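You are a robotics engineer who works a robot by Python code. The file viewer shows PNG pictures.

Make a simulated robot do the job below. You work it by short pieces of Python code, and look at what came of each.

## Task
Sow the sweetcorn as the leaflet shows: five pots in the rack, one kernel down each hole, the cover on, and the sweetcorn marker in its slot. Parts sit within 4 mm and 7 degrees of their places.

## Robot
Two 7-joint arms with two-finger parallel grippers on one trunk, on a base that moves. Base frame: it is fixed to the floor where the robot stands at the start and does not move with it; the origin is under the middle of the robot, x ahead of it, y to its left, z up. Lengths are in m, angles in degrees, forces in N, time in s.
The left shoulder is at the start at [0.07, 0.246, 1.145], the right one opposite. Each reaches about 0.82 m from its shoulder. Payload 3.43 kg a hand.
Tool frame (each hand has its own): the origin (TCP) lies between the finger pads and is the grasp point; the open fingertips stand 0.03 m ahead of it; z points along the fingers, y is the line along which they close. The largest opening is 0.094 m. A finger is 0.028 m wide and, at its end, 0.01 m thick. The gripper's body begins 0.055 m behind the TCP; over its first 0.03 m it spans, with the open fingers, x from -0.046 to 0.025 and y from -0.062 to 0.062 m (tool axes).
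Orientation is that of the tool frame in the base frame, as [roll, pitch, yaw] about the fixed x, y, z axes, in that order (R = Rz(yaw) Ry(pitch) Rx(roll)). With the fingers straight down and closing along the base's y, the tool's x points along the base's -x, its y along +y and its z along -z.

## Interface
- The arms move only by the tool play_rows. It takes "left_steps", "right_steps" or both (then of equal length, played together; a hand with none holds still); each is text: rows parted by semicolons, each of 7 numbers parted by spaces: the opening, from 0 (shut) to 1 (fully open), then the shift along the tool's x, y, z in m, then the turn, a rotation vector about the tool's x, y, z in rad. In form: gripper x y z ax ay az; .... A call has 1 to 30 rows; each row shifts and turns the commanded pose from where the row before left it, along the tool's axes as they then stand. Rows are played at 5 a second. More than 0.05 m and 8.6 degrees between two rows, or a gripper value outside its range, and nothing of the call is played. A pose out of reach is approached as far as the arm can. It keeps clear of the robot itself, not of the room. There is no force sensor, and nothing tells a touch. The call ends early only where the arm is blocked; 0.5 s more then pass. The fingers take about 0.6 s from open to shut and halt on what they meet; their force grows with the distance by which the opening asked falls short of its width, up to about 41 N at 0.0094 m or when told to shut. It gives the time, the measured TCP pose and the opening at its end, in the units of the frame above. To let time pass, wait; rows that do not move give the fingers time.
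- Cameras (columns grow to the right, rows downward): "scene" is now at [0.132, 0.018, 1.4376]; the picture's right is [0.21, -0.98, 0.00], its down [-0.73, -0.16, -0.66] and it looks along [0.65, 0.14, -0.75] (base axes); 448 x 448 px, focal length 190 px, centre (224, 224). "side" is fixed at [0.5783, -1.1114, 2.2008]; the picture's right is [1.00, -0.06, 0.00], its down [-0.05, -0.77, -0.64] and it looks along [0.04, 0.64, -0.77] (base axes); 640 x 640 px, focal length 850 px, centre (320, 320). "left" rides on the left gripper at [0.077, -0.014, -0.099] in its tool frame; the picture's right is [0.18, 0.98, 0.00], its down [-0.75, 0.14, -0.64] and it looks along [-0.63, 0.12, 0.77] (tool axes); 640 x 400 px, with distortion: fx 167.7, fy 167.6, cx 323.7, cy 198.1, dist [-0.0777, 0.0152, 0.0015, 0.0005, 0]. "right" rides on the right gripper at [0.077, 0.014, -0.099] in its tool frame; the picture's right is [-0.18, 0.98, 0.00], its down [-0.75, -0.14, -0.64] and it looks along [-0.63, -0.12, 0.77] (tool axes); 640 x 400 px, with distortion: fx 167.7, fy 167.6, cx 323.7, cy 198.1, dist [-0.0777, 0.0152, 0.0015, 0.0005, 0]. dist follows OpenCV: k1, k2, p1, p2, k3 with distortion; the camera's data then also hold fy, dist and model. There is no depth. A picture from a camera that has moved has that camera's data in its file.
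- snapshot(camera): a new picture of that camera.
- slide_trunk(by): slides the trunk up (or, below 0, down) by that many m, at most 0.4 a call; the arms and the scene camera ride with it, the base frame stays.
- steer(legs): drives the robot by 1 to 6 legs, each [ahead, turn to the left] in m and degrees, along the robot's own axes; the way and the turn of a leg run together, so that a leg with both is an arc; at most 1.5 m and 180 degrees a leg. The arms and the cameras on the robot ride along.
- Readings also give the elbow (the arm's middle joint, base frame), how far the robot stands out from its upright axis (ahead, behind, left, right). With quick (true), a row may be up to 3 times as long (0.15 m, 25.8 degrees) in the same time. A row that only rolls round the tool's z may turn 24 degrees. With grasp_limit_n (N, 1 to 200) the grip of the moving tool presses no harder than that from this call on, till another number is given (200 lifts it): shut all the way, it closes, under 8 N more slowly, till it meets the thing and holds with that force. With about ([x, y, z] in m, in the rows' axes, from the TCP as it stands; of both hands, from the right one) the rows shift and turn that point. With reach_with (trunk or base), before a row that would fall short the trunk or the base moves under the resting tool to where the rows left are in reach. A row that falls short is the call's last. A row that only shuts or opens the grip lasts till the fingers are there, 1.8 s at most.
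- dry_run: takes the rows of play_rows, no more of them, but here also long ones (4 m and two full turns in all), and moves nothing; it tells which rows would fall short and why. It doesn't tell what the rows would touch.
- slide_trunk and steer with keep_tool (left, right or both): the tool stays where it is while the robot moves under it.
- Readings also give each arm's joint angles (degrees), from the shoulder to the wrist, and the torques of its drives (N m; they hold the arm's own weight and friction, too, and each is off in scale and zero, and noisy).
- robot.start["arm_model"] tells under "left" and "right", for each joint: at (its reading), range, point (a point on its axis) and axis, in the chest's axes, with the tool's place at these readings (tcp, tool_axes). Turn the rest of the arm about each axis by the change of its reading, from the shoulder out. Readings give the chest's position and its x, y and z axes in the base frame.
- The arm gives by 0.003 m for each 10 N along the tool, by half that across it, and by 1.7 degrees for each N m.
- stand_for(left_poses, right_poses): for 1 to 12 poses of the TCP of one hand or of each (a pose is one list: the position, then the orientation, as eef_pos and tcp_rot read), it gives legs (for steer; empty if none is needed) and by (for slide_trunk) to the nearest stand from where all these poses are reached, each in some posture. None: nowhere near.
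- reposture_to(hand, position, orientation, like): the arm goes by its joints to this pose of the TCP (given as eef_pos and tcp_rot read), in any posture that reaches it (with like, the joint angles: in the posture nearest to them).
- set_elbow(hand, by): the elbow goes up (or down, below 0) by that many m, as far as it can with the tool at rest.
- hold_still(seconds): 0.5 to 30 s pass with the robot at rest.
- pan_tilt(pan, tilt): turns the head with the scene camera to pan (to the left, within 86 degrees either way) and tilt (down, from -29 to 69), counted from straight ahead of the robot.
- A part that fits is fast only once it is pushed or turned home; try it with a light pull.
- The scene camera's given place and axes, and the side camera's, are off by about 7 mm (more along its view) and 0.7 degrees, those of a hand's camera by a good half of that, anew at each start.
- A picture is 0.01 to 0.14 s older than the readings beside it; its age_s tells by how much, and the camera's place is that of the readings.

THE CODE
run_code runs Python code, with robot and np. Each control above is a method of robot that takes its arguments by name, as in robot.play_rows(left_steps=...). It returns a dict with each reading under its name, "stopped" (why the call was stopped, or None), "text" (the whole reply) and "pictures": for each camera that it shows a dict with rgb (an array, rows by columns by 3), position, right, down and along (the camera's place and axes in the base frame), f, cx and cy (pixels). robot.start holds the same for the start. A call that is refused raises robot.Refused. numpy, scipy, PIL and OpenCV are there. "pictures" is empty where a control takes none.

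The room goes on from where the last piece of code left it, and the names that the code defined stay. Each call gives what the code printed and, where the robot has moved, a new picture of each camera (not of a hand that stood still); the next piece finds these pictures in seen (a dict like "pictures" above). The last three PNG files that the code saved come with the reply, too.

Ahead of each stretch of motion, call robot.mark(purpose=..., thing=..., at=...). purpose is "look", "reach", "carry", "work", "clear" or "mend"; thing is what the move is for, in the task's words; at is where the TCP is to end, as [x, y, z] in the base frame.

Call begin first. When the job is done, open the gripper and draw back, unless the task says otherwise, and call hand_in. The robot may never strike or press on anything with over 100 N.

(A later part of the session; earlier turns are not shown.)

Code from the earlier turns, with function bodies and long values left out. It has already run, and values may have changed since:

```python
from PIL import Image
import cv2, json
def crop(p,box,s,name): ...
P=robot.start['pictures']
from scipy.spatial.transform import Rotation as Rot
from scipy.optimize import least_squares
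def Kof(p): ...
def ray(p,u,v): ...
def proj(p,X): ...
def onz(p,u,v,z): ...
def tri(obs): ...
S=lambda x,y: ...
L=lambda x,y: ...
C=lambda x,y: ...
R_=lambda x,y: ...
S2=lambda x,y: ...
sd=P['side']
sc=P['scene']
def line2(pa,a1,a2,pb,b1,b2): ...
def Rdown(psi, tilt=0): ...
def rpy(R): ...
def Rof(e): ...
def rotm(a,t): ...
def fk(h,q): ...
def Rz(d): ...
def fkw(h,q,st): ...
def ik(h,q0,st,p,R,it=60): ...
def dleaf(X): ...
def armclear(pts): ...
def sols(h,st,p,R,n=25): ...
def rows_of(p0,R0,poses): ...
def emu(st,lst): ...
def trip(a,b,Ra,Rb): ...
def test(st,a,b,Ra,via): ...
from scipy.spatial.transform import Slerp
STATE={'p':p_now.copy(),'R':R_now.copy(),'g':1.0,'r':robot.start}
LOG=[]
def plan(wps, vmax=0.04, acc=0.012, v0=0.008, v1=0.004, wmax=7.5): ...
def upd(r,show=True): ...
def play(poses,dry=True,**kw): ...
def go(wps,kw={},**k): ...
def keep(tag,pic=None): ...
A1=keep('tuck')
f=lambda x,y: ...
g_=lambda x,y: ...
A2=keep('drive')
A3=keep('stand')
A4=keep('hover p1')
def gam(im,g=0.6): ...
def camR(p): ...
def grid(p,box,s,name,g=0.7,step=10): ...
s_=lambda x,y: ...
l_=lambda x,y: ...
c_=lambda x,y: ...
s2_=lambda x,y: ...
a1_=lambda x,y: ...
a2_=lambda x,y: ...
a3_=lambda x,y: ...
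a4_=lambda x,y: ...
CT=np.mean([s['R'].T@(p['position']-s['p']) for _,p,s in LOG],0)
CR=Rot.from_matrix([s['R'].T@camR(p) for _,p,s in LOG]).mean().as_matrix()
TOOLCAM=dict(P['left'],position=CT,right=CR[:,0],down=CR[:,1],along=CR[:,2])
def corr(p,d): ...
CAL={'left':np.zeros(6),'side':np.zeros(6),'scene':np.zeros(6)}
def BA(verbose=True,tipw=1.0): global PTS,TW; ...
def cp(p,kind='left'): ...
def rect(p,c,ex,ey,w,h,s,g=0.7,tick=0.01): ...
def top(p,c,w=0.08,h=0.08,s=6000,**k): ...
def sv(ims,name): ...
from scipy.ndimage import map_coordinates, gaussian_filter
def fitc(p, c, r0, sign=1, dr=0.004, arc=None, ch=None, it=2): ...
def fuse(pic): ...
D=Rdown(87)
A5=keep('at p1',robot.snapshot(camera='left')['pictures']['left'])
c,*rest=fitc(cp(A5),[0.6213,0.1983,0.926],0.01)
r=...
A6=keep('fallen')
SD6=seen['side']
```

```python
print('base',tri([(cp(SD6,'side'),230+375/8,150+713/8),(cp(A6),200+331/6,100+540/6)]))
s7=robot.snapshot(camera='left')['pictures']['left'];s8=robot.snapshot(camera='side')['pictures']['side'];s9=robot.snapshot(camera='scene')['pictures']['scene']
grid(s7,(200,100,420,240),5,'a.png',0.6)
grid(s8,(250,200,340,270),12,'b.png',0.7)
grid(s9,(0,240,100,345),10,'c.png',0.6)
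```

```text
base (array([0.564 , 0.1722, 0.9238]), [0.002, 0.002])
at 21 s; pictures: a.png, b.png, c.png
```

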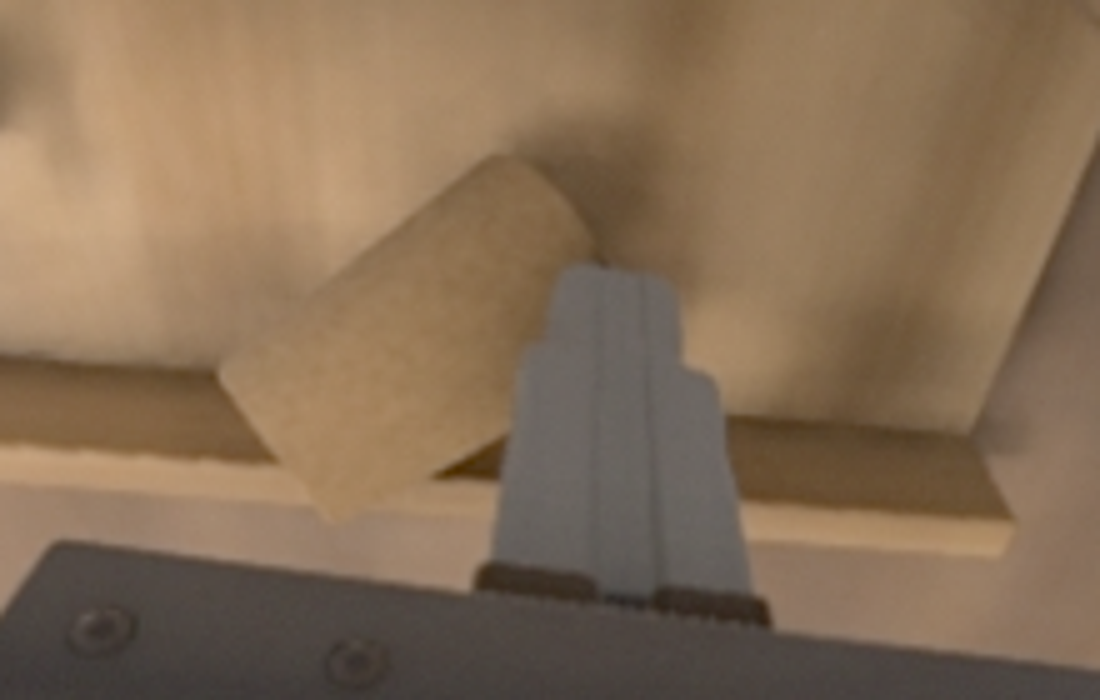

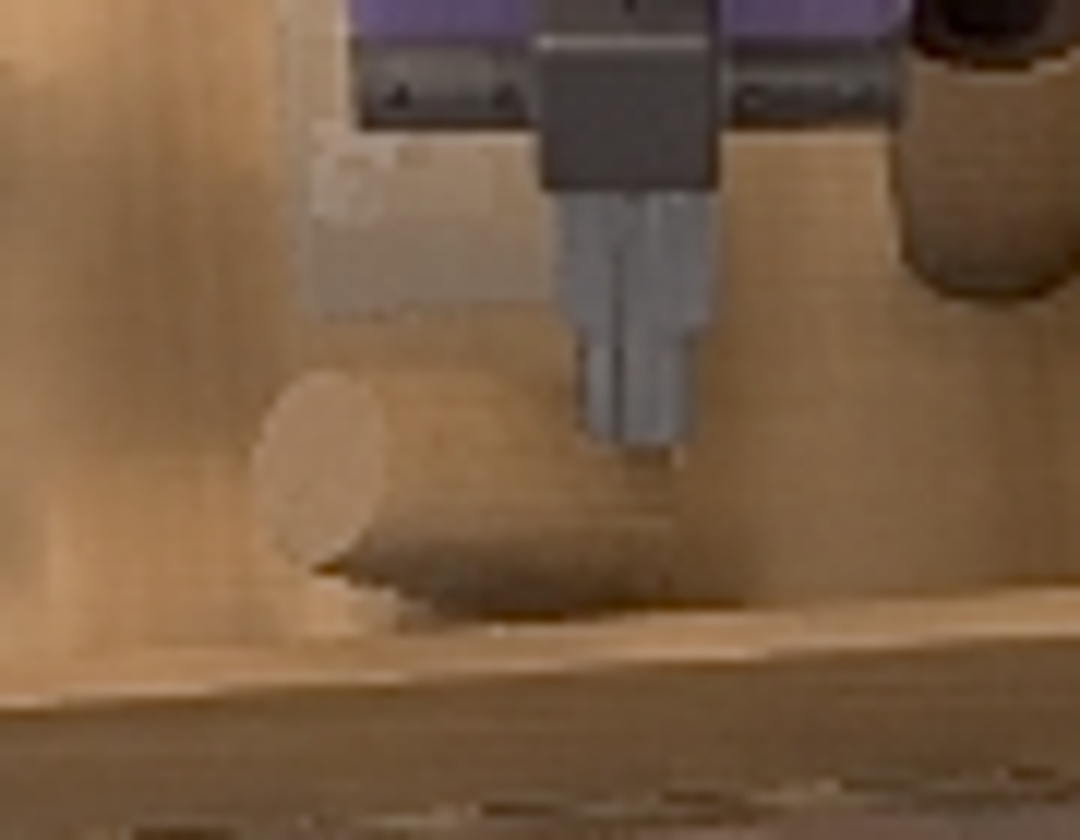

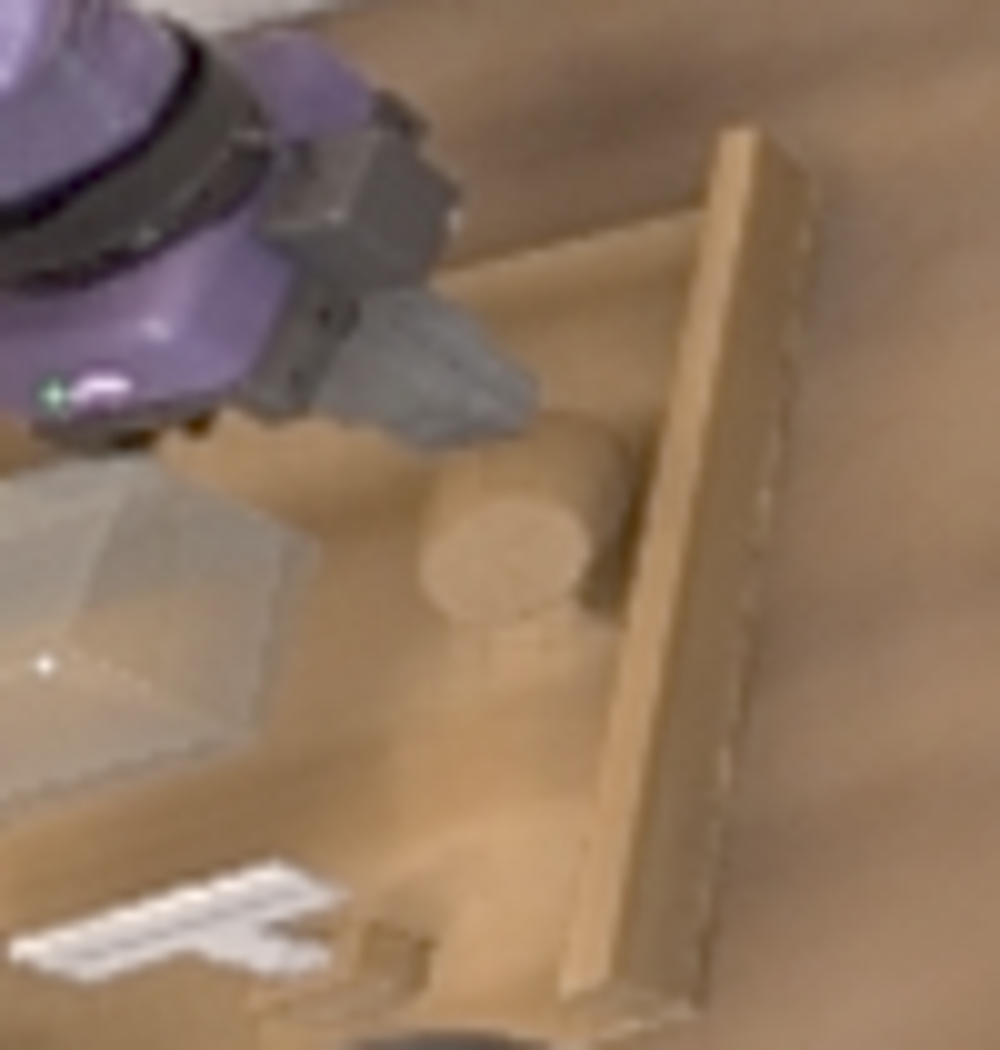

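```python
a5=lambda x,y:(cp(A5),130+x/3.2,y/3.2)
print('A5 rim',onz(*a5(523,487),0.8905),onz(*a5(505,408),0.8905),onz(*a5(542,567),0.8905),'base edge',onz(*a5(318,492),0.886))
print('wall foot',onz(*a5(165,545),0.868),onz(*a5(845,600),0.868),'wall top inner',onz(*a5(100,597),0.903),onz(*a5(878,655),0.903))
print('tri wall foot',tri([a5(845,600),(cp(A4),150+918/4,668/4),(cp(s9,'scene'),70.5,261)]),tri([a5(165,545),(cp(A4),150+243/4,601/4),(cp(A1),290+103/6,10+985/6)]))
print('base',tri([(cp(s8,'side'),250+321/12,200+468/12),(cp(s7),200+277/5,100+450/5),(cp(s9,'scene'),50.5,296.2)]))
st=(0.0905,-0.1787,-30.1,1.183)
q0=np.array([121.6,123.2,76.8,111.1,-47.7,-139.5,-20.3]);q1=np.array([130.9,128.5,61.3,111.1,-64.1,-130.0,-29.5])
qm=(q0+q1)/2;a,Rr,pts,ax=fkw('left',qm,st);tip=a+0.03*Rr[:,2]
J=np.cross(ax,tip-pts).T
print('tip shift by joint over the descent, mm');print(np.round(J*np.radians(q1-q0)*1000,1))
print('p2 hole',fitc(cp(A5),[0.693,0.28,0.926],0.0103))
```

```text
A5 rim [0.592  0.1993 0.8905] [0.5865 0.2225 0.8905] [0.5989 0.1711 0.8905] base edge [0.5256 0.1883 0.886 ]
wall foot [0.4485 0.1498 0.868 ] [0.7205 0.1565 0.868 ] wall top inner [0.4484 0.15   0.903 ] [0.7206 0.1576 0.903 ]
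tri wall foot (array([0.7125, 0.1665, 0.8842]), [0.0017, 0.0047, 0.0031]) (array([0.4489, 0.1493, 0.8682]), [0.0006, 0.0008, 0.0002])
base (array([0.5645, 0.1716, 0.9241]), [0.0012, 0.0024, 0.0014])
tip shift by joint over the descent, mm
[[ 32.6 -21.8 -39.5  -0.   17.7  12.3  -0. ]
 [-18.9  14.8 -32.5  -0.   57.9 -29.1  -0. ]
 [ 31.8 -19.3 -87.9   0.    0.   -0.1   0. ]]
p2 hole (array([0.6922, 0.2806, 0.926 ]), np.float64(0.0109), 0.12, 72)
at 21 s; pictures: none, as the robot has not moved
```

```python
fuse(A6)
robot.mark(purpose='mend',thing='tipped pot (let it down gently)',at=[0.622,0.198,0.99])
p0=STATE['p'].copy();R0=STATE['R']
ps=[(0.08*(i+1),p0+[0,0,0.0006*(i+1)],R0) for i in range(7)]
for dz,g in [(0.008,0.6),(0.014,0.64),(0.022,0.68),(0.032,0.72),(0.042,0.76),(0.05,0.8)]: ps.append((g,p0+[0,0,dz],R0))
r=play(ps)
```

```text
t 24.6 stopped None tcp [0.6216, 0.1994, 0.9923] [179.7, 0.2, 86.9] open 0.0751 
  q [126.0, 125.1, 70.5, 112.1, -53.4, -136.4, -23.4] elbow [0.3089, 0.2731, 1.0904] base [0.0899, -0.1774, -30.0] [0.0917, -0.1786, 1.1813]
  rows 13 err mm [-0.   1.4 -3.9] deg [-0.35 -0.34  0.2 ]
at 25 s; pictures: scene, left, side
```

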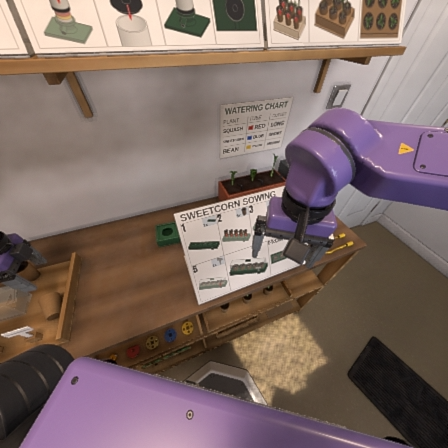

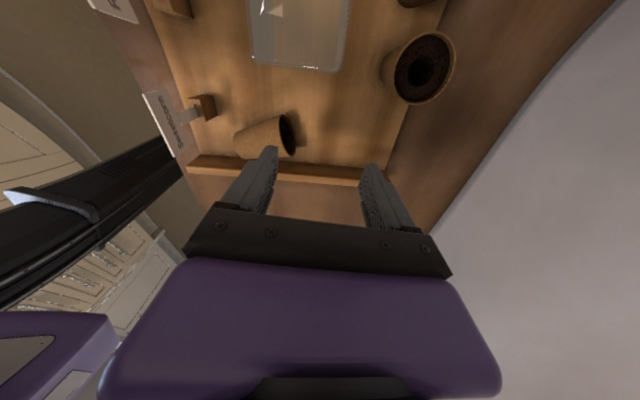

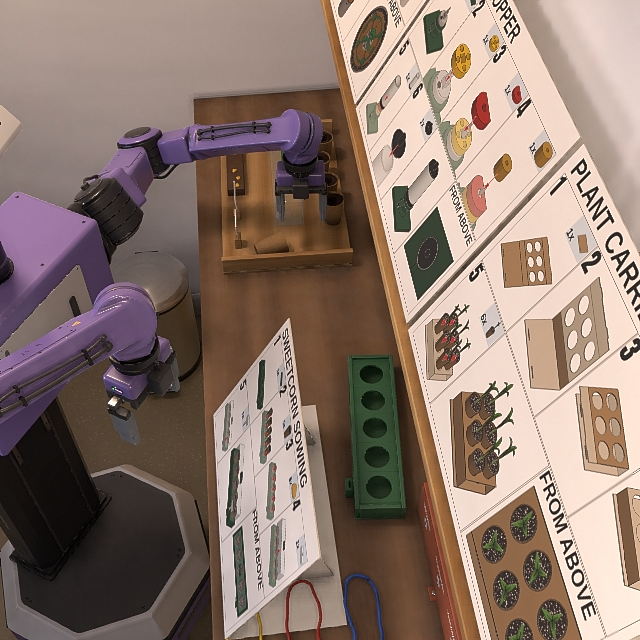

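```python
A7=keep('released')
STATE['p']=np.array([0.6213,0.1987,0.9928]);STATE['R']=Rdown(87)
def upd(r,show=True):
    STATE['r']=r
    if show: print('t',r['time_s'],'stopped',r['stopped'],'tcp',r['left_eef_pos'],r['left_tcp_rot'],'open',r['left_opening'],'\n  q',r['left_joint angles'],'elbow',r['left_elbow'],'chest',r['chest position'])
def meas(): return np.array(STATE['r']['left_eef_pos']),Rof(STATE['r']['left_tcp_rot'])
def keep(tag,pic=None):
    p=pic if pic is not None else seen['left'];m=meas();LOG.append((tag,p,dict(p=m[0],R=m[1],op=STATE['r']['left_opening'])));return p
def snap(c='left'): return robot.snapshot(camera=c)['pictures'][c]
def tcp_of(pic):
    R=camR(pic)@CR.T;return pic['position']-R@CT,R
def play(poses,dry=True,alpha=0.4,**kw):
    assert len(poses)<=30,len(poses)
    s=rows_of(STATE['p'],STATE['R'],poses)
    if dry:
        t=robot.dry_run(left_steps=s)['text']
        if not t.startswith('every'): raise RuntimeError(t)
    r=robot.play_rows(left_steps=s,**kw);STATE['g']=poses[-1][0];upd(r)
    m,Rm=meas();e=m-poses[-1][1];w=Rot.from_matrix(Rm@poses[-1][2].T).as_rotvec()
    print('  rows',len(poses),'err mm',np.round(e*1000,1),'deg',np.round(np.degrees(w),2))
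    if r['stopped']: STATE['p'],STATE['R']=m,Rm;raise RuntimeError('stopped: '+str(r['stopped']))
    STATE['p']=poses[-1][1]+alpha*e;STATE['R']=Rot.from_rotvec(alpha*w).as_matrix()@poses[-1][2]
    return r
c2=fitc(cp(A7),[0.6922,0.2806,0.926],0.0105);print(c2)
robot.mark(purpose='reach',thing='second pot',at=[0.6922,0.2806,0.943])
r=go([([0.6922,0.2806,0.995],D,0.8,0.02),([0.6922,0.2806,0.976],D,0.8)],vmax=0.025,acc=0.006)
```

```text
(array([0.6931, 0.28  , 0.926 ]), np.float64(0.0108), 0.15, 72)
t 26.9 stopped None tcp [0.6916, 0.2814, 0.9754] [179.8, 0.2, 86.9] open 0.0751 
  q [139.3, 115.6, 60.0, 84.0, -64.4, -129.6, -44.9] elbow [0.363, 0.26, 1.0987] chest [0.0914, -0.1788, 1.1842]
  rows 9 err mm [-0.6  0.8 -0.6] deg [-0.21 -0.19 -0.1 ]
at 27 s; pictures: scene, left, side
```

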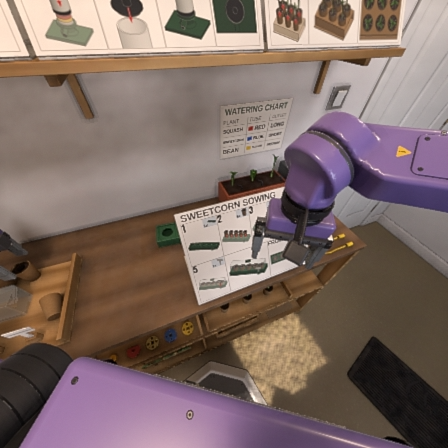

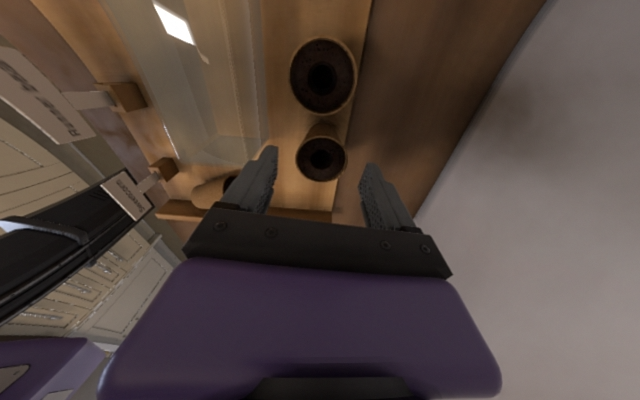

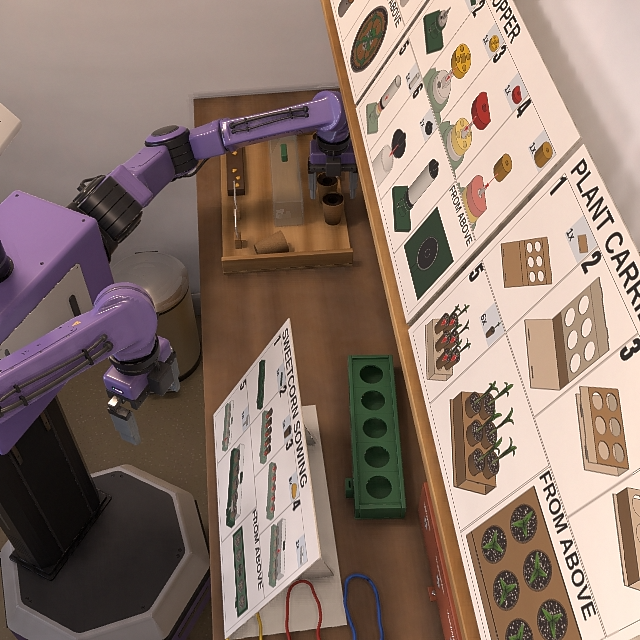

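```python
A8=keep('hover p2')
print(tcp_of(A8)[0],fitc(cp(A8),[0.6922,0.2806,0.926],0.0105),fitc(cp(A8),[0.684,0.346,0.926],0.0105))
def line(p1,n,g=None,R=None):
    # straight, slow, eased
    p0=STATE['p'];R0=STATE['R'];g0=STATE['g'];R=R0 if R is None else R;g=g0 if g is None else g
    w=np.minimum(1,np.minimum(np.arange(1,n+1),np.arange(n,0,-1))/2.);t=np.cumsum(w)/w.sum()
    sl=Slerp([0,1],Rot.from_matrix([R0,R]))
    return [(g0+(g-g0)*u,p0+(np.array(p1)-p0)*u,sl(min(u,1)).as_matrix()) for u in t]
r=play(line([0.6924,0.2803,0.943],8,R=D))
```

```text
[0.6927 0.2816 0.9744] (array([0.6927, 0.2799, 0.926 ]), np.float64(0.0102), 0.31, 72) (array([0.6852, 0.3447, 0.926 ]), np.float64(0.01), 0.39, 72)
t 29.0 stopped None tcp [0.6925, 0.2811, 0.9414] [179.8, 0.2, 86.9] open 0.0751 
  q [140.4, 117.1, 55.4, 83.2, -69.4, -122.9, -49.4] elbow [0.3608, 0.2605, 1.0905] chest [0.0914, -0.1789, 1.1842]
  rows 8 err mm [ 0.1  0.8 -1.6] deg [-0.21 -0.19 -0.1 ]
at 29 s; pictures: scene, left, side
```

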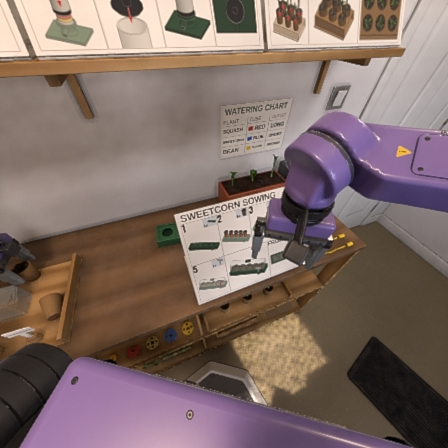

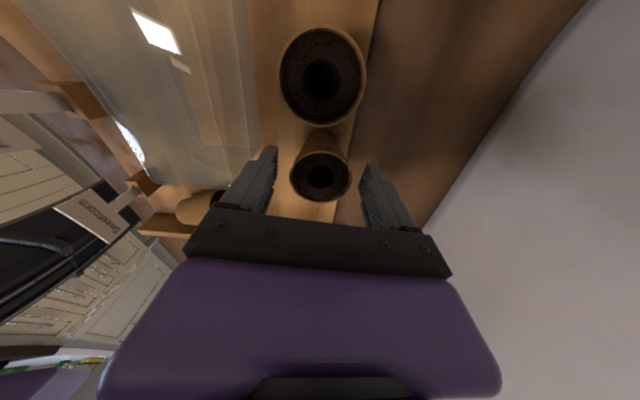

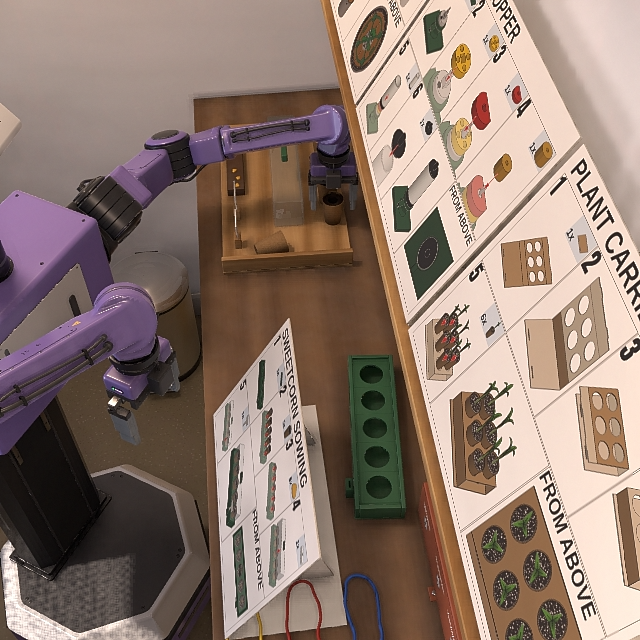

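```python
A9=keep('at p2')
print(tcp_of(A9)[0],fitc(cp(A9),[0.6922,0.2806,0.926],0.0105),fitc(cp(A9),[0.684,0.346,0.926],0.0105))
r=play([(0.0,STATE['p'],STATE['R'])],grasp_limit_n=12,alpha=0)
```

```text
[0.6924 0.2806 0.9416] (array([0.6919, 0.2801, 0.926 ]), np.float64(0.0107), 0.16, 72) (array([0.6843, 0.3455, 0.926 ]), np.float64(0.0109), 0.05, 72)
t 31.1 stopped None tcp [0.6926, 0.2799, 0.9413] [-179.9, 0.2, 86.9] open 0.0475 
  q [140.0, 116.8, 55.5, 83.1, -69.0, -123.0, -49.1] elbow [0.3621, 0.2583, 1.0906] chest [0.0914, -0.1789, 1.1842]
  rows 1 err mm [ 0.2 -0.7 -1.1] deg [-0.11  0.19 -0.06]
at 31 s; pictures: scene, left, side
```

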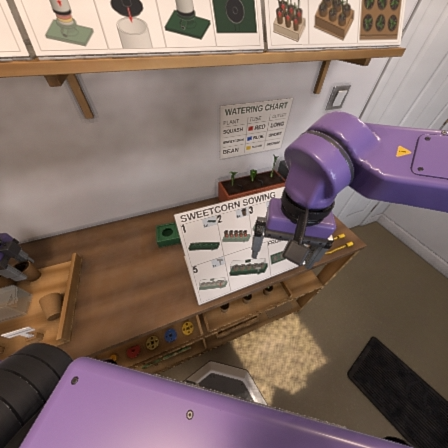

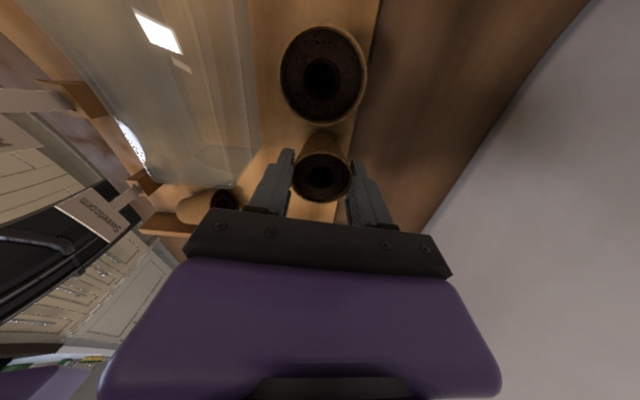

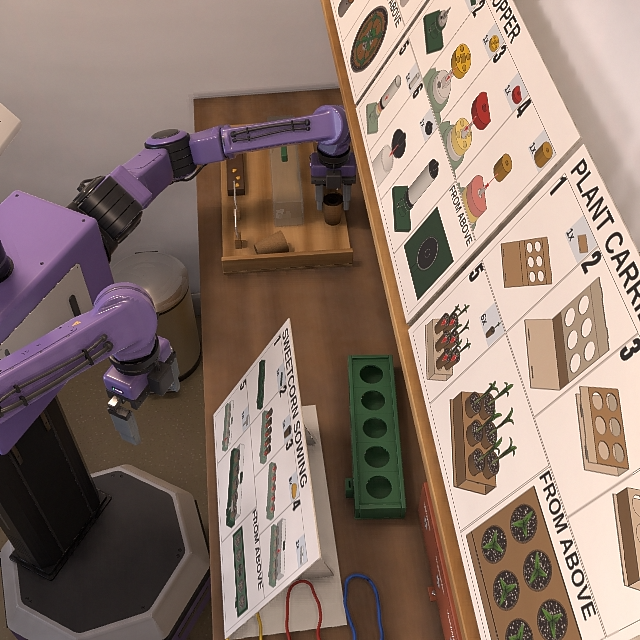

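```python
A10=keep('held p2')
robot.mark(purpose='carry',thing='second pot to the far hole of the rack',at=[0.7186,-0.410,0.942])
r=go([([0.6924,0.2803,1.025],D,0,0.06),([0.731,0.0,1.025],D,0,0.1),([0.728,-0.2,1.015],D,0)],vmax=0.035,acc=0.006,v0=0.004)
```

```text
t 35.9 stopped None tcp [0.7295, -0.2002, 1.0127] [180.0, -0.1, 86.9] open 0.0475 
  q [117.2, 48.2, 55.2, 86.4, -43.1, -93.2, -4.3] elbow [0.5439, 0.0745, 1.2609] chest [0.0903, -0.1789, 1.1825]
  rows 22 err mm [ 1.5 -0.2 -2.3] deg [ 0.1  -0.01 -0.1 ]
at 36 s; pictures: scene, left, side
```

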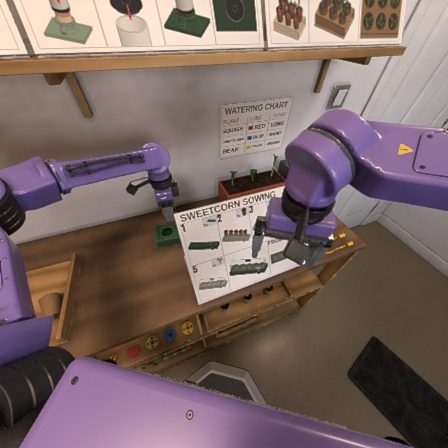

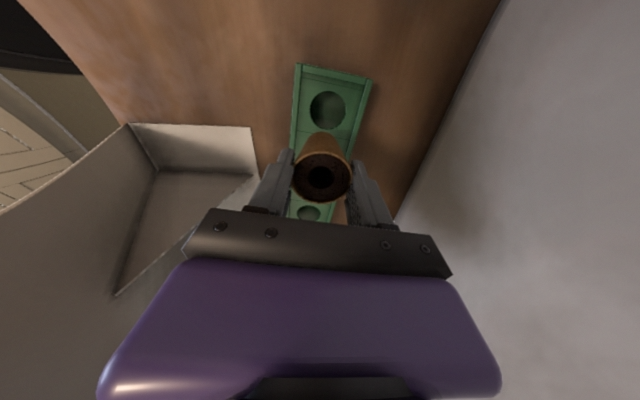

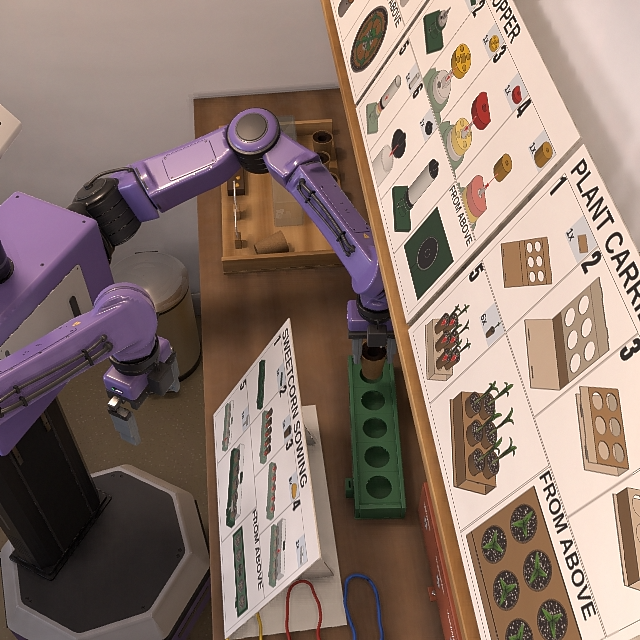

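```python
A11=keep('over rack')
LF=np.array([[0.436,-0.218,0.862],[0.583,-0.207,1.120],[0.607,-0.635,1.120],[0.460,-0.643,0.862]])
def predict(poses,show=True):
    q=np.array(STATE['r']['left_joint angles']);c=STATE['r']['chest position'];s=(c[0],c[1],STATE['r']['robot x, y, heading'][2],c[2]);mc=9
    for g,p,R in poses:
        q,e=ik('left',q,s,p,R);pts=fkw('left',q,s)[2];mc=min(mc,armclear(pts))
    if show:print('predicted q',np.round(q),'elbow',pts[3],'least distance of arm axis to leaflet',round(mc,3),'res',round(e,4))
    return q,mc
print(fitc(cp(A11),[0.731,-0.1714,0.895],0.022,ch=1),fitc(cp(A11),[0.7186,-0.41,0.895],0.022,ch=1))
ps=plan([([0.7186,-0.4105,1.01],D,0,0.04),([0.7186,-0.4105,0.983],D,0)],vmax=0.03,acc=0.005,v0=0.004,v1=0.003)
predict(ps+[(0,np.array([0.7186,-0.4105,0.94]),D)])
r=play(ps)
```

```text
(array([ 0.7323, -0.1718,  0.895 ]), np.float64(0.0216), 0.28, 72) (array([ 0.7191, -0.4119,  0.895 ]), np.float64(0.0224), 0.96, 63)
predicted q [ 96.   6.  60.  40. -36. -91.  -7.] elbow [ 0.5279 -0.142   1.1963] least distance of arm axis to leaflet 0.054 res 0.0001
t 39.2 stopped None tcp [0.7199, -0.4093, 0.9824] [180.0, 0.0, 86.9] open 0.0475 
  q [100.3, 6.8, 60.1, 41.7, -32.6, -95.4, -4.6] elbow [0.5286, -0.1378, 1.2182] chest [0.0895, -0.1798, 1.1826]
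  rows 14 err mm [ 1.3  1.2 -0.6] deg [-0.  -0.  -0.1]
at 39 s; pictures: scene, left, side
```

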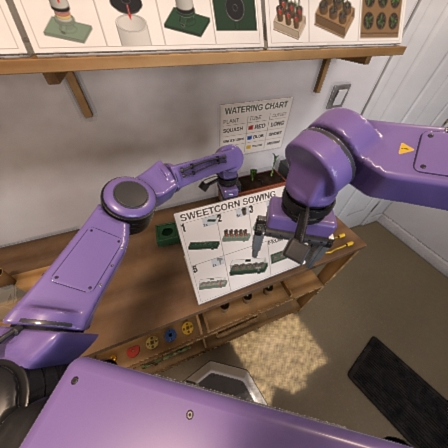

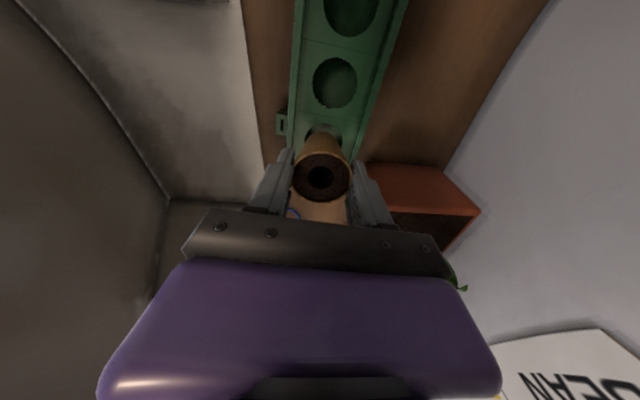

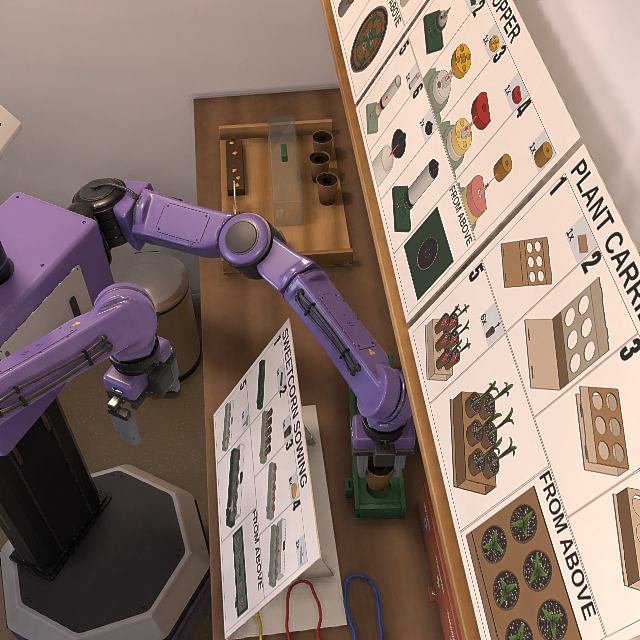

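```python
A12=keep('over h5');SD12=seen['side']
def armclear(pts):
    t=np.linspace(0,1,25)[:,None];u=pts[5]-pts[4];u/=np.linalg.norm(u);e=pts[4]+u*((pts[3]-pts[4])@u)
    return min(dleaf(pts[1]+t*(pts[3]-pts[1])).min(),dleaf(e+t*(pts[5]-e)).min())
predict([(0,np.array([0.7186,-0.4105,z]),D) for z in (0.982,)])
predict([(0,np.array([0.7186,-0.4105,z]),D) for z in np.linspace(0.98,0.94,5)])
for z in (0.892,0.895,0.898):
    print(z,fitc(cp(A12),[0.722,-0.352,z],0.022,ch=1),fitc(cp(A12),[0.7248,-0.292,z],0.022,ch=1),fitc(cp(A11),[0.731,-0.1714,z],0.022,ch=1))
    print('   side',[np.round(fitc(cp(sd,'side'),[0.7248+0.0031*i,-0.292+0.06*i,z],0.022,ch=1)[0][:2],4) for i in (2,1,0,-1,-2)])
def inhand(pic,z=0.0155):
    # pot's soil hole in tool axes, taking the soil to lie z ahead of the TCP
    tc=dict(corr(TOOLCAM,CAL['left']),rgb=pic['rgb']);return fitc(tc,[0,0,z],0.0105)
print(inhand(A10),inhand(A11),inhand(A12))
grid(A12,(250,40,390,220),6,'a.png',0.6);grid(SD12,(330,420,430,530),9,'b.png');grid(A10,(250,40,390,220),6,'c.png',0.6)
```

```text
predicted q [100.   7.  60.  41. -33. -95.  -5.] elbow [ 0.5273 -0.1385  1.2191] least distance of arm axis to leaflet 0.095 res 0.0
predicted q [ 96.   6.  59.  40. -36. -91.  -7.] elbow [ 0.527  -0.143   1.1979] least distance of arm axis to leaflet 0.068 res 0.0001
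0.892 (array([ 0.7228, -0.3503,  0.892 ]), np.float64(0.0215), 0.15, 72) (array([ 0.7258, -0.2916,  0.892 ]), np.float64(0.0214), 0.13, 36) (array([ 0.7324, -0.1724,  0.892 ]), np.float64(0.0219), 0.27, 72)
   side [array([ 0.7314, -0.1705]), array([ 0.7283, -0.2301]), array([ 0.7252, -0.2899]), array([ 0.7222, -0.3496]), array([ 0.719 , -0.4092])]
0.895 (array([ 0.7226, -0.3501,  0.895 ]), np.float64(0.0212), 0.15, 72) (array([ 0.7255, -0.2923,  0.895 ]), np.float64(0.021), 0.12, 36) (array([ 0.7323, -0.1718,  0.895 ]), np.float64(0.0216), 0.28, 72)
   side [array([ 0.7311, -0.1727]), array([ 0.728 , -0.2322]), array([ 0.7249, -0.2918]), array([ 0.7219, -0.3513]), array([ 0.7187, -0.4108])]
0.898 (array([ 0.7224, -0.3498,  0.898 ]), np.float64(0.0208), 0.13, 72) (array([ 0.7253, -0.2931,  0.898 ]), np.float64(0.0207), 0.13, 36) (array([ 0.7321, -0.1712,  0.898 ]), np.float64(0.0213), 0.28, 72)
   side [array([ 0.7307, -0.1748]), array([ 0.7277, -0.2342]), array([ 0.7245, -0.2937]), array([ 0.7215, -0.353 ]), array([ 0.7184, -0.4124])]
(array([-0.001 , -0.0001,  0.0155]), np.float64(0.0107), 0.16, 72) (array([-0.0009, -0.0002,  0.0155]), np.float64(0.0106), 0.13, 72) (array([-0.001 , -0.0003,  0.0155]), np.float64(0.0107), 0.14, 72)
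at 39 s; pictures: a.png, b.png, c.png
```

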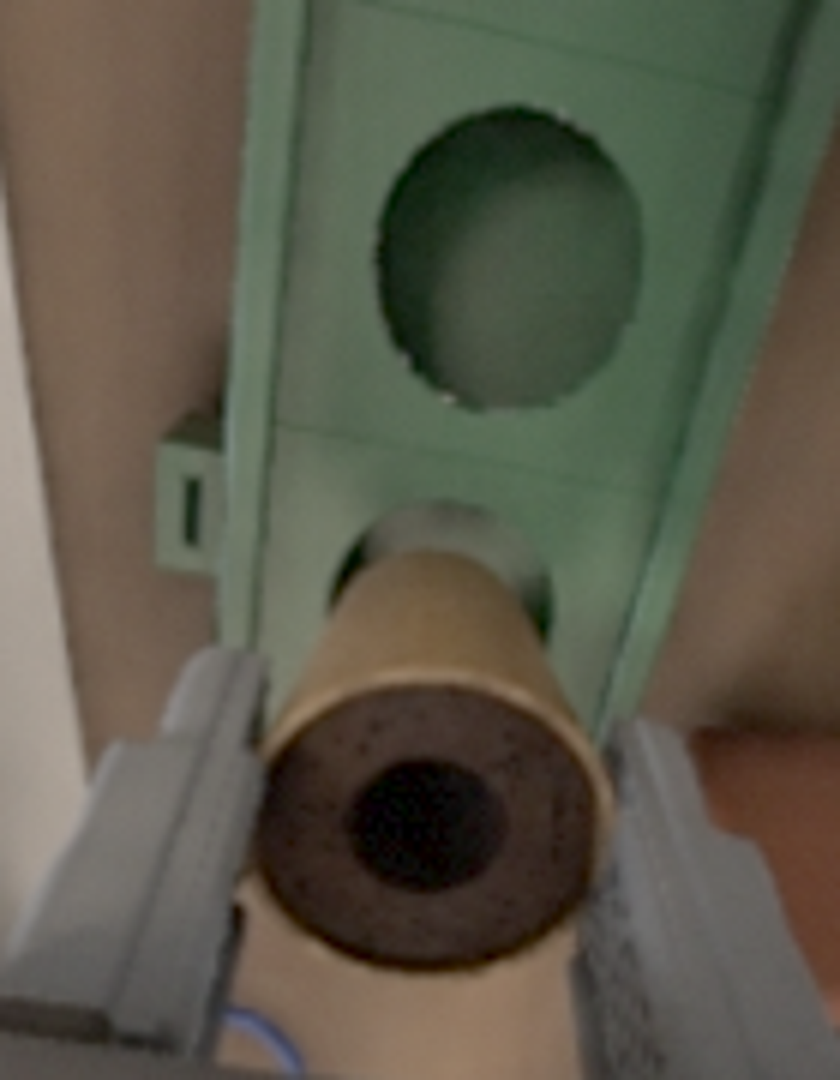

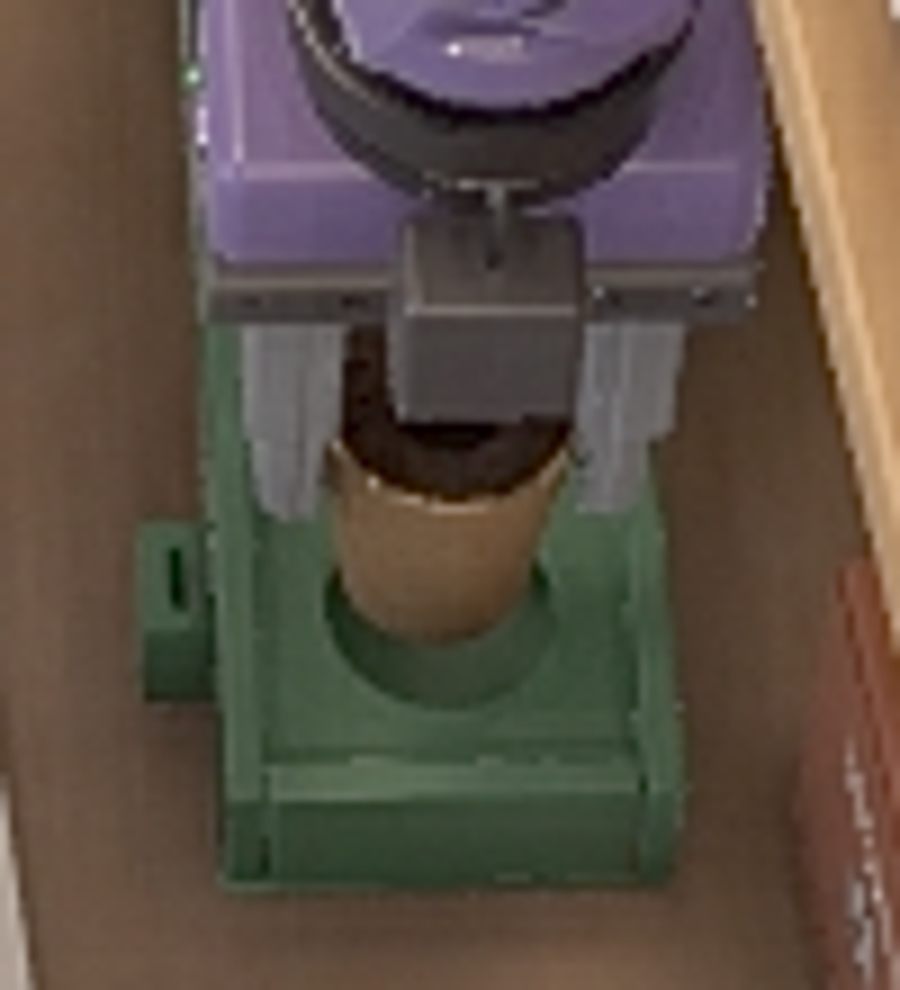

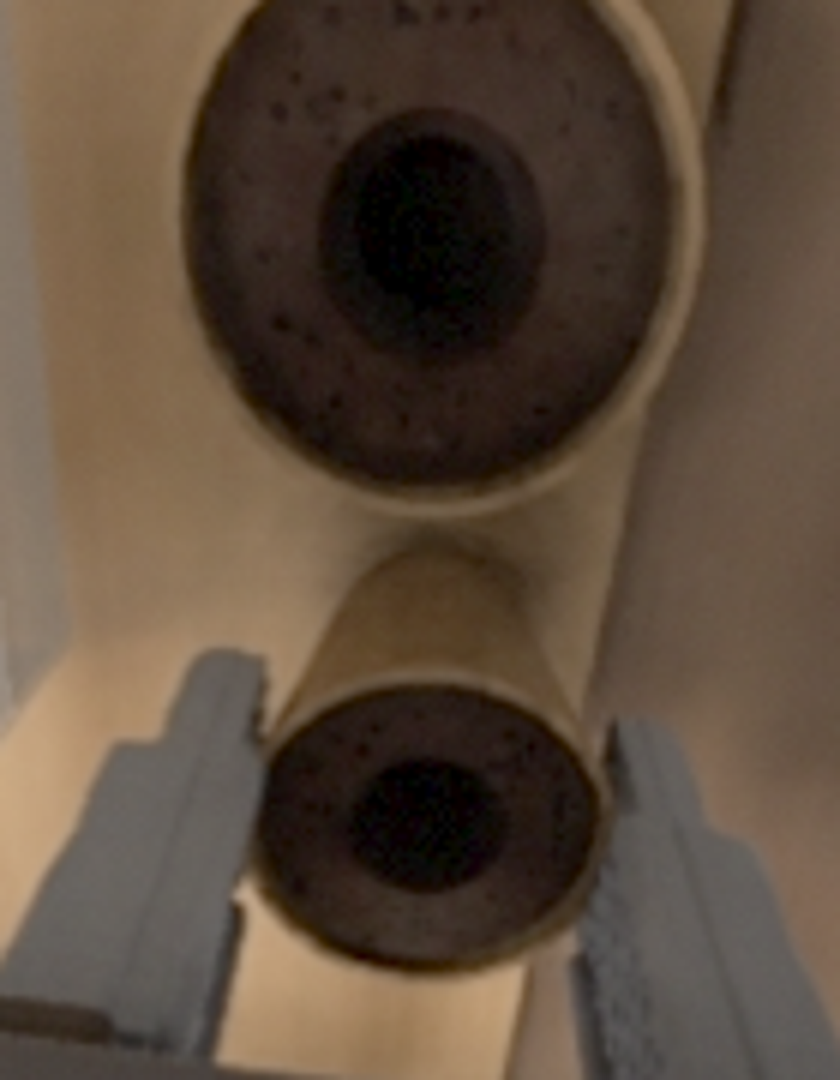

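```python
print(tcp_of(A12)[0],STATE['p'])
off=STATE['p']-tcp_of(A12)[0]
tgt=np.array([0.7198,-0.4098,0.940])+[off[0]*0.7,off[1]*0.7,0];print(tgt)
r=play(line(tgt,10,R=D))
```

```text
[ 0.7178 -0.4092  0.9829] [ 0.7191 -0.41    0.9828]
[ 0.7208 -0.4104  0.94  ]
t 41.5 stopped None tcp [0.721, -0.4097, 0.94] [180.0, 0.0, 86.9] open 0.0475 
  q [96.0, 5.4, 58.3, 38.9, -34.5, -90.7, -7.8] elbow [0.5269, -0.1442, 1.198] chest [0.0894, -0.1798, 1.1826]
  rows 10 err mm [0.2 0.7 0. ] deg [-0.  -0.  -0.1]
at 42 s; pictures: scene, left, side
```

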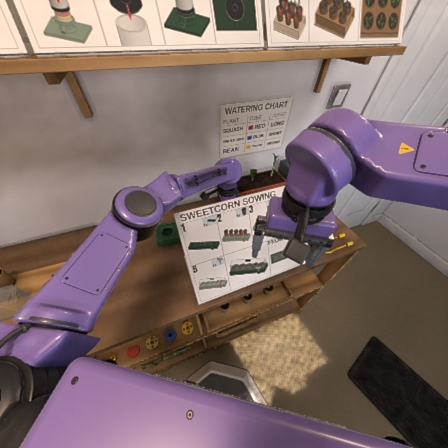

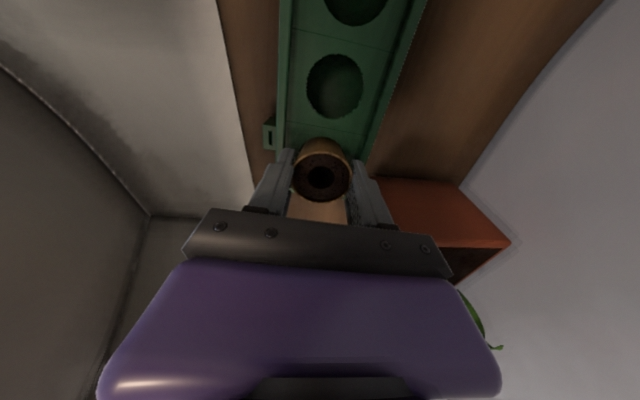

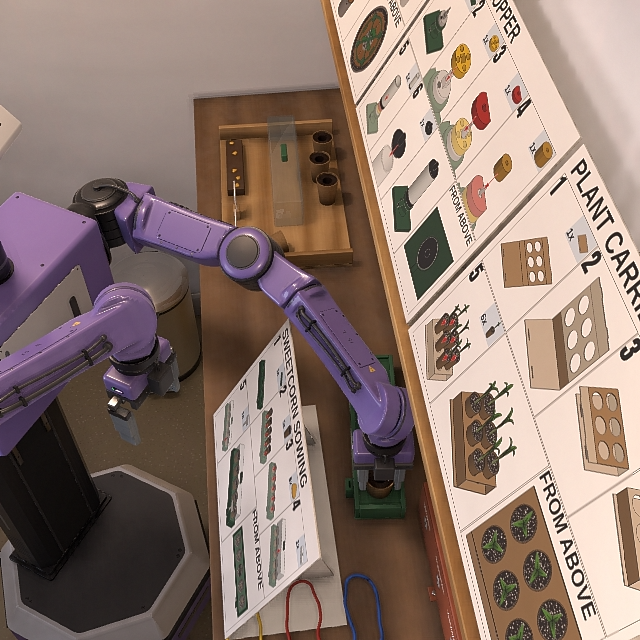

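```python
A13=keep('in h5');print('in hand',inhand(A13))
robot.mark(purpose='clear',thing='second pot',at=[0.7208,-0.41,1.0])
r=play([(0.72,STATE['p'],STATE['R'])],alpha=0)
A14=keep('rel h5',snap());print('after release',inhand(A14))
robot.mark(purpose='reach',thing='third pot',at=[0.6845,0.3452,0.943])
p0=STATE['p']
ps=plan([([p0[0],p0[1],1.02],D,0.75,0.045),([0.728,0.0,1.02],D,0.8,0.1),([0.6845,0.3452,1.01],D,0.8,0.04),([0.6845,0.3452,0.978],D,0.8)],vmax=0.045,acc=0.007,v0=0.004,v1=0.003)
print(len(ps));predict(ps)
r=play(ps)
grid(A14,(250,40,390,220),6,'a.png',0.6)
```

```text
in hand (array([-0.0008, -0.0002,  0.0155]), np.float64(0.0107), 0.14, 72)
t 42.1 stopped None tcp [0.7212, -0.4098, 0.9398] [180.0, 0.0, 86.9] open 0.0672 
  q [95.9, 5.3, 58.4, 38.7, -34.5, -90.7, -7.8] elbow [0.5246, -0.1419, 1.1941] chest [0.0893, -0.1798, 1.1827]
  rows 1 err mm [ 0.3  0.3 -0.2] deg [-0.   -0.   -0.06]
after release (array([ 0.0006, -0.0006,  0.0155]), np.float64(0.0105), 0.13, 72)
27
predicted q [ 150.  117.   61.   73.  -70. -137.  -53.] elbow [0.3729 0.253  1.0833] least distance of arm axis to leaflet 0.072 res 0.0001
t 48.0 stopped None tcp [0.6823, 0.344, 0.9783] [-179.8, -0.1, 87.0] open 0.0754 
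  q [142.1, 115.7, 63.6, 73.9, -67.7, -132.7, -54.2] elbow [0.3671, 0.2587, 1.0978] chest [0.091, -0.1783, 1.1844]
  rows 27 err mm [-2.2 -1.2  0.3] deg [0.11 0.19 0.  ]
at 48 s; pictures: scene, left, side, a.png
```

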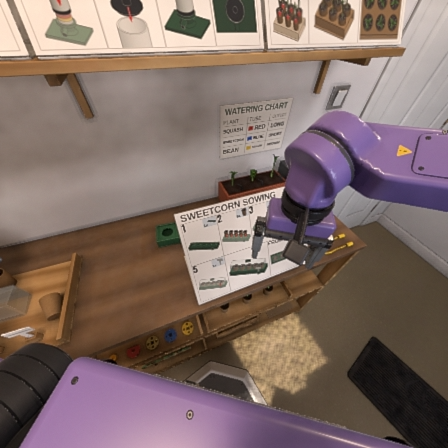

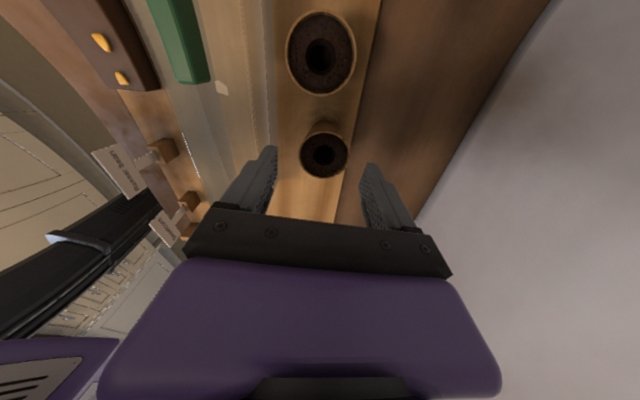

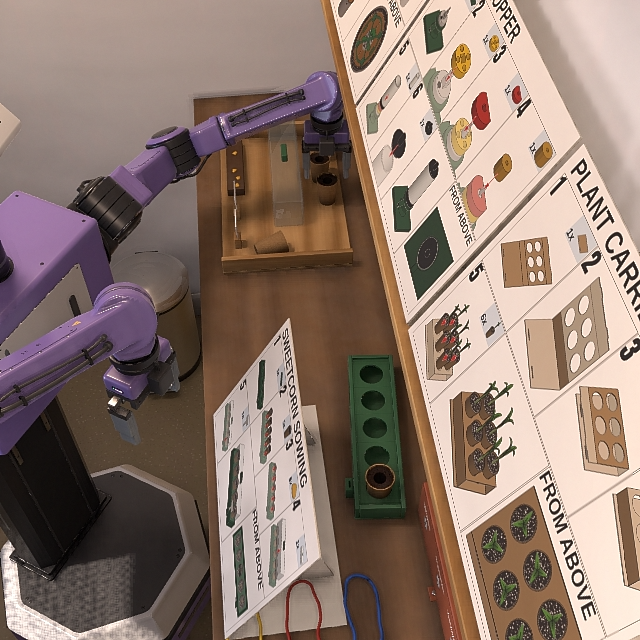

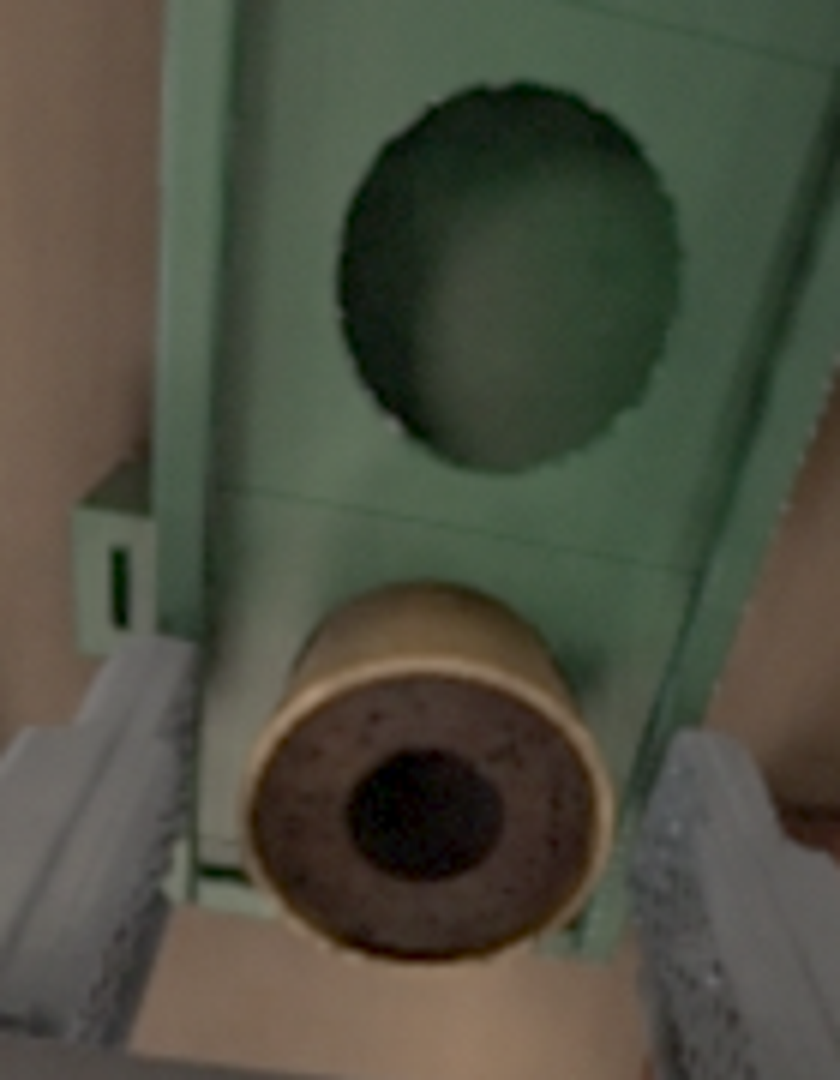

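```python
def aim(pic,X):
    # commanded TCP that puts the real TCP at X, X being measured in this picture
    return np.array(X,float)+(STATE['p']-tcp_of(pic)[0])
def darkness(pic,c):
    uv=proj(cp(pic),c+np.array([[0,0,0],[.016,0,0],[-.016,0,0],[0,.016,0],[0,-.016,0]])).astype(int)
    return [int(pic['rgb'][v-1:v+2,u-1:u+2].mean()) for u,v in uv]
def takepot(guess,R=None,z=0.9425,nxt=None):
    pic=keep('hover pot');f=fitc(cp(pic),[*guess,0.926],0.0105);print('pot',f,'tcp',tcp_of(pic)[0])
    assert np.linalg.norm(f[0][:2]-guess)<0.005 and 0.0095<f[1]<0.0115
    t=aim(pic,[f[0][0],f[0][1],z]);t[2]=z
    play(line(t,8,R=D if R is None else R),alpha=0)
    pic=keep('at pot',snap());f=fitc(cp(pic),f[0],0.0105);dk=darkness(pic,f[0]);print('pot',f,'tcp',tcp_of(pic)[0],dk)
    if nxt is not None: print('next',fitc(cp(pic),[*nxt,0.926],0.0105))
    assert np.linalg.norm(f[0][:2]-tcp_of(pic)[0][:2])<0.003 and 0.0098<f[1]<0.0113 and f[2]<0.45 and dk[0]<min(dk[1:])
    return play([(0.0,STATE['p'],STATE['R'])],grasp_limit_n=12,alpha=0)
r=takepot(np.array([0.6845,0.3452]),nxt=[0.673,0.422])
```

```text
pot (array([0.6852, 0.3449, 0.926 ]), np.float64(0.0105), 0.27, 72) tcp [0.6831 0.3438 0.9793]
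t 49.9 stopped None tcp [0.6851, 0.3458, 0.9426] [-179.8, -0.1, 87.0] open 0.0754 
  q [143.6, 116.9, 58.5, 72.1, -72.9, -124.8, -59.9] elbow [0.3685, 0.2596, 1.0882] chest [0.0911, -0.1783, 1.1844]
  rows 8 err mm [-0.6 -0.1  0.1] deg [0.11 0.19 0.  ]
pot (array([0.6852, 0.3465, 0.926 ]), np.float64(0.0106), 0.19, 72) tcp [0.6859 0.3469 0.9432] [0, 11, 12, 7, 11]
next (array([0.6725, 0.4229, 0.926 ]), np.float64(0.0109), 0.01, 72)
t 52.0 stopped None tcp [0.6852, 0.3457, 0.9424] [-179.7, -0.1, 87.0] open 0.0489 
  q [143.4, 116.8, 58.4, 71.9, -72.9, -124.6, -60.1] elbow [0.3685, 0.2596, 1.0882] chest [0.091, -0.1785, 1.1844]
  rows 1 err mm [-0.5 -0.2 -0.1] deg [0.12 0.29 0.  ]
at 52 s; pictures: scene, left, side
```

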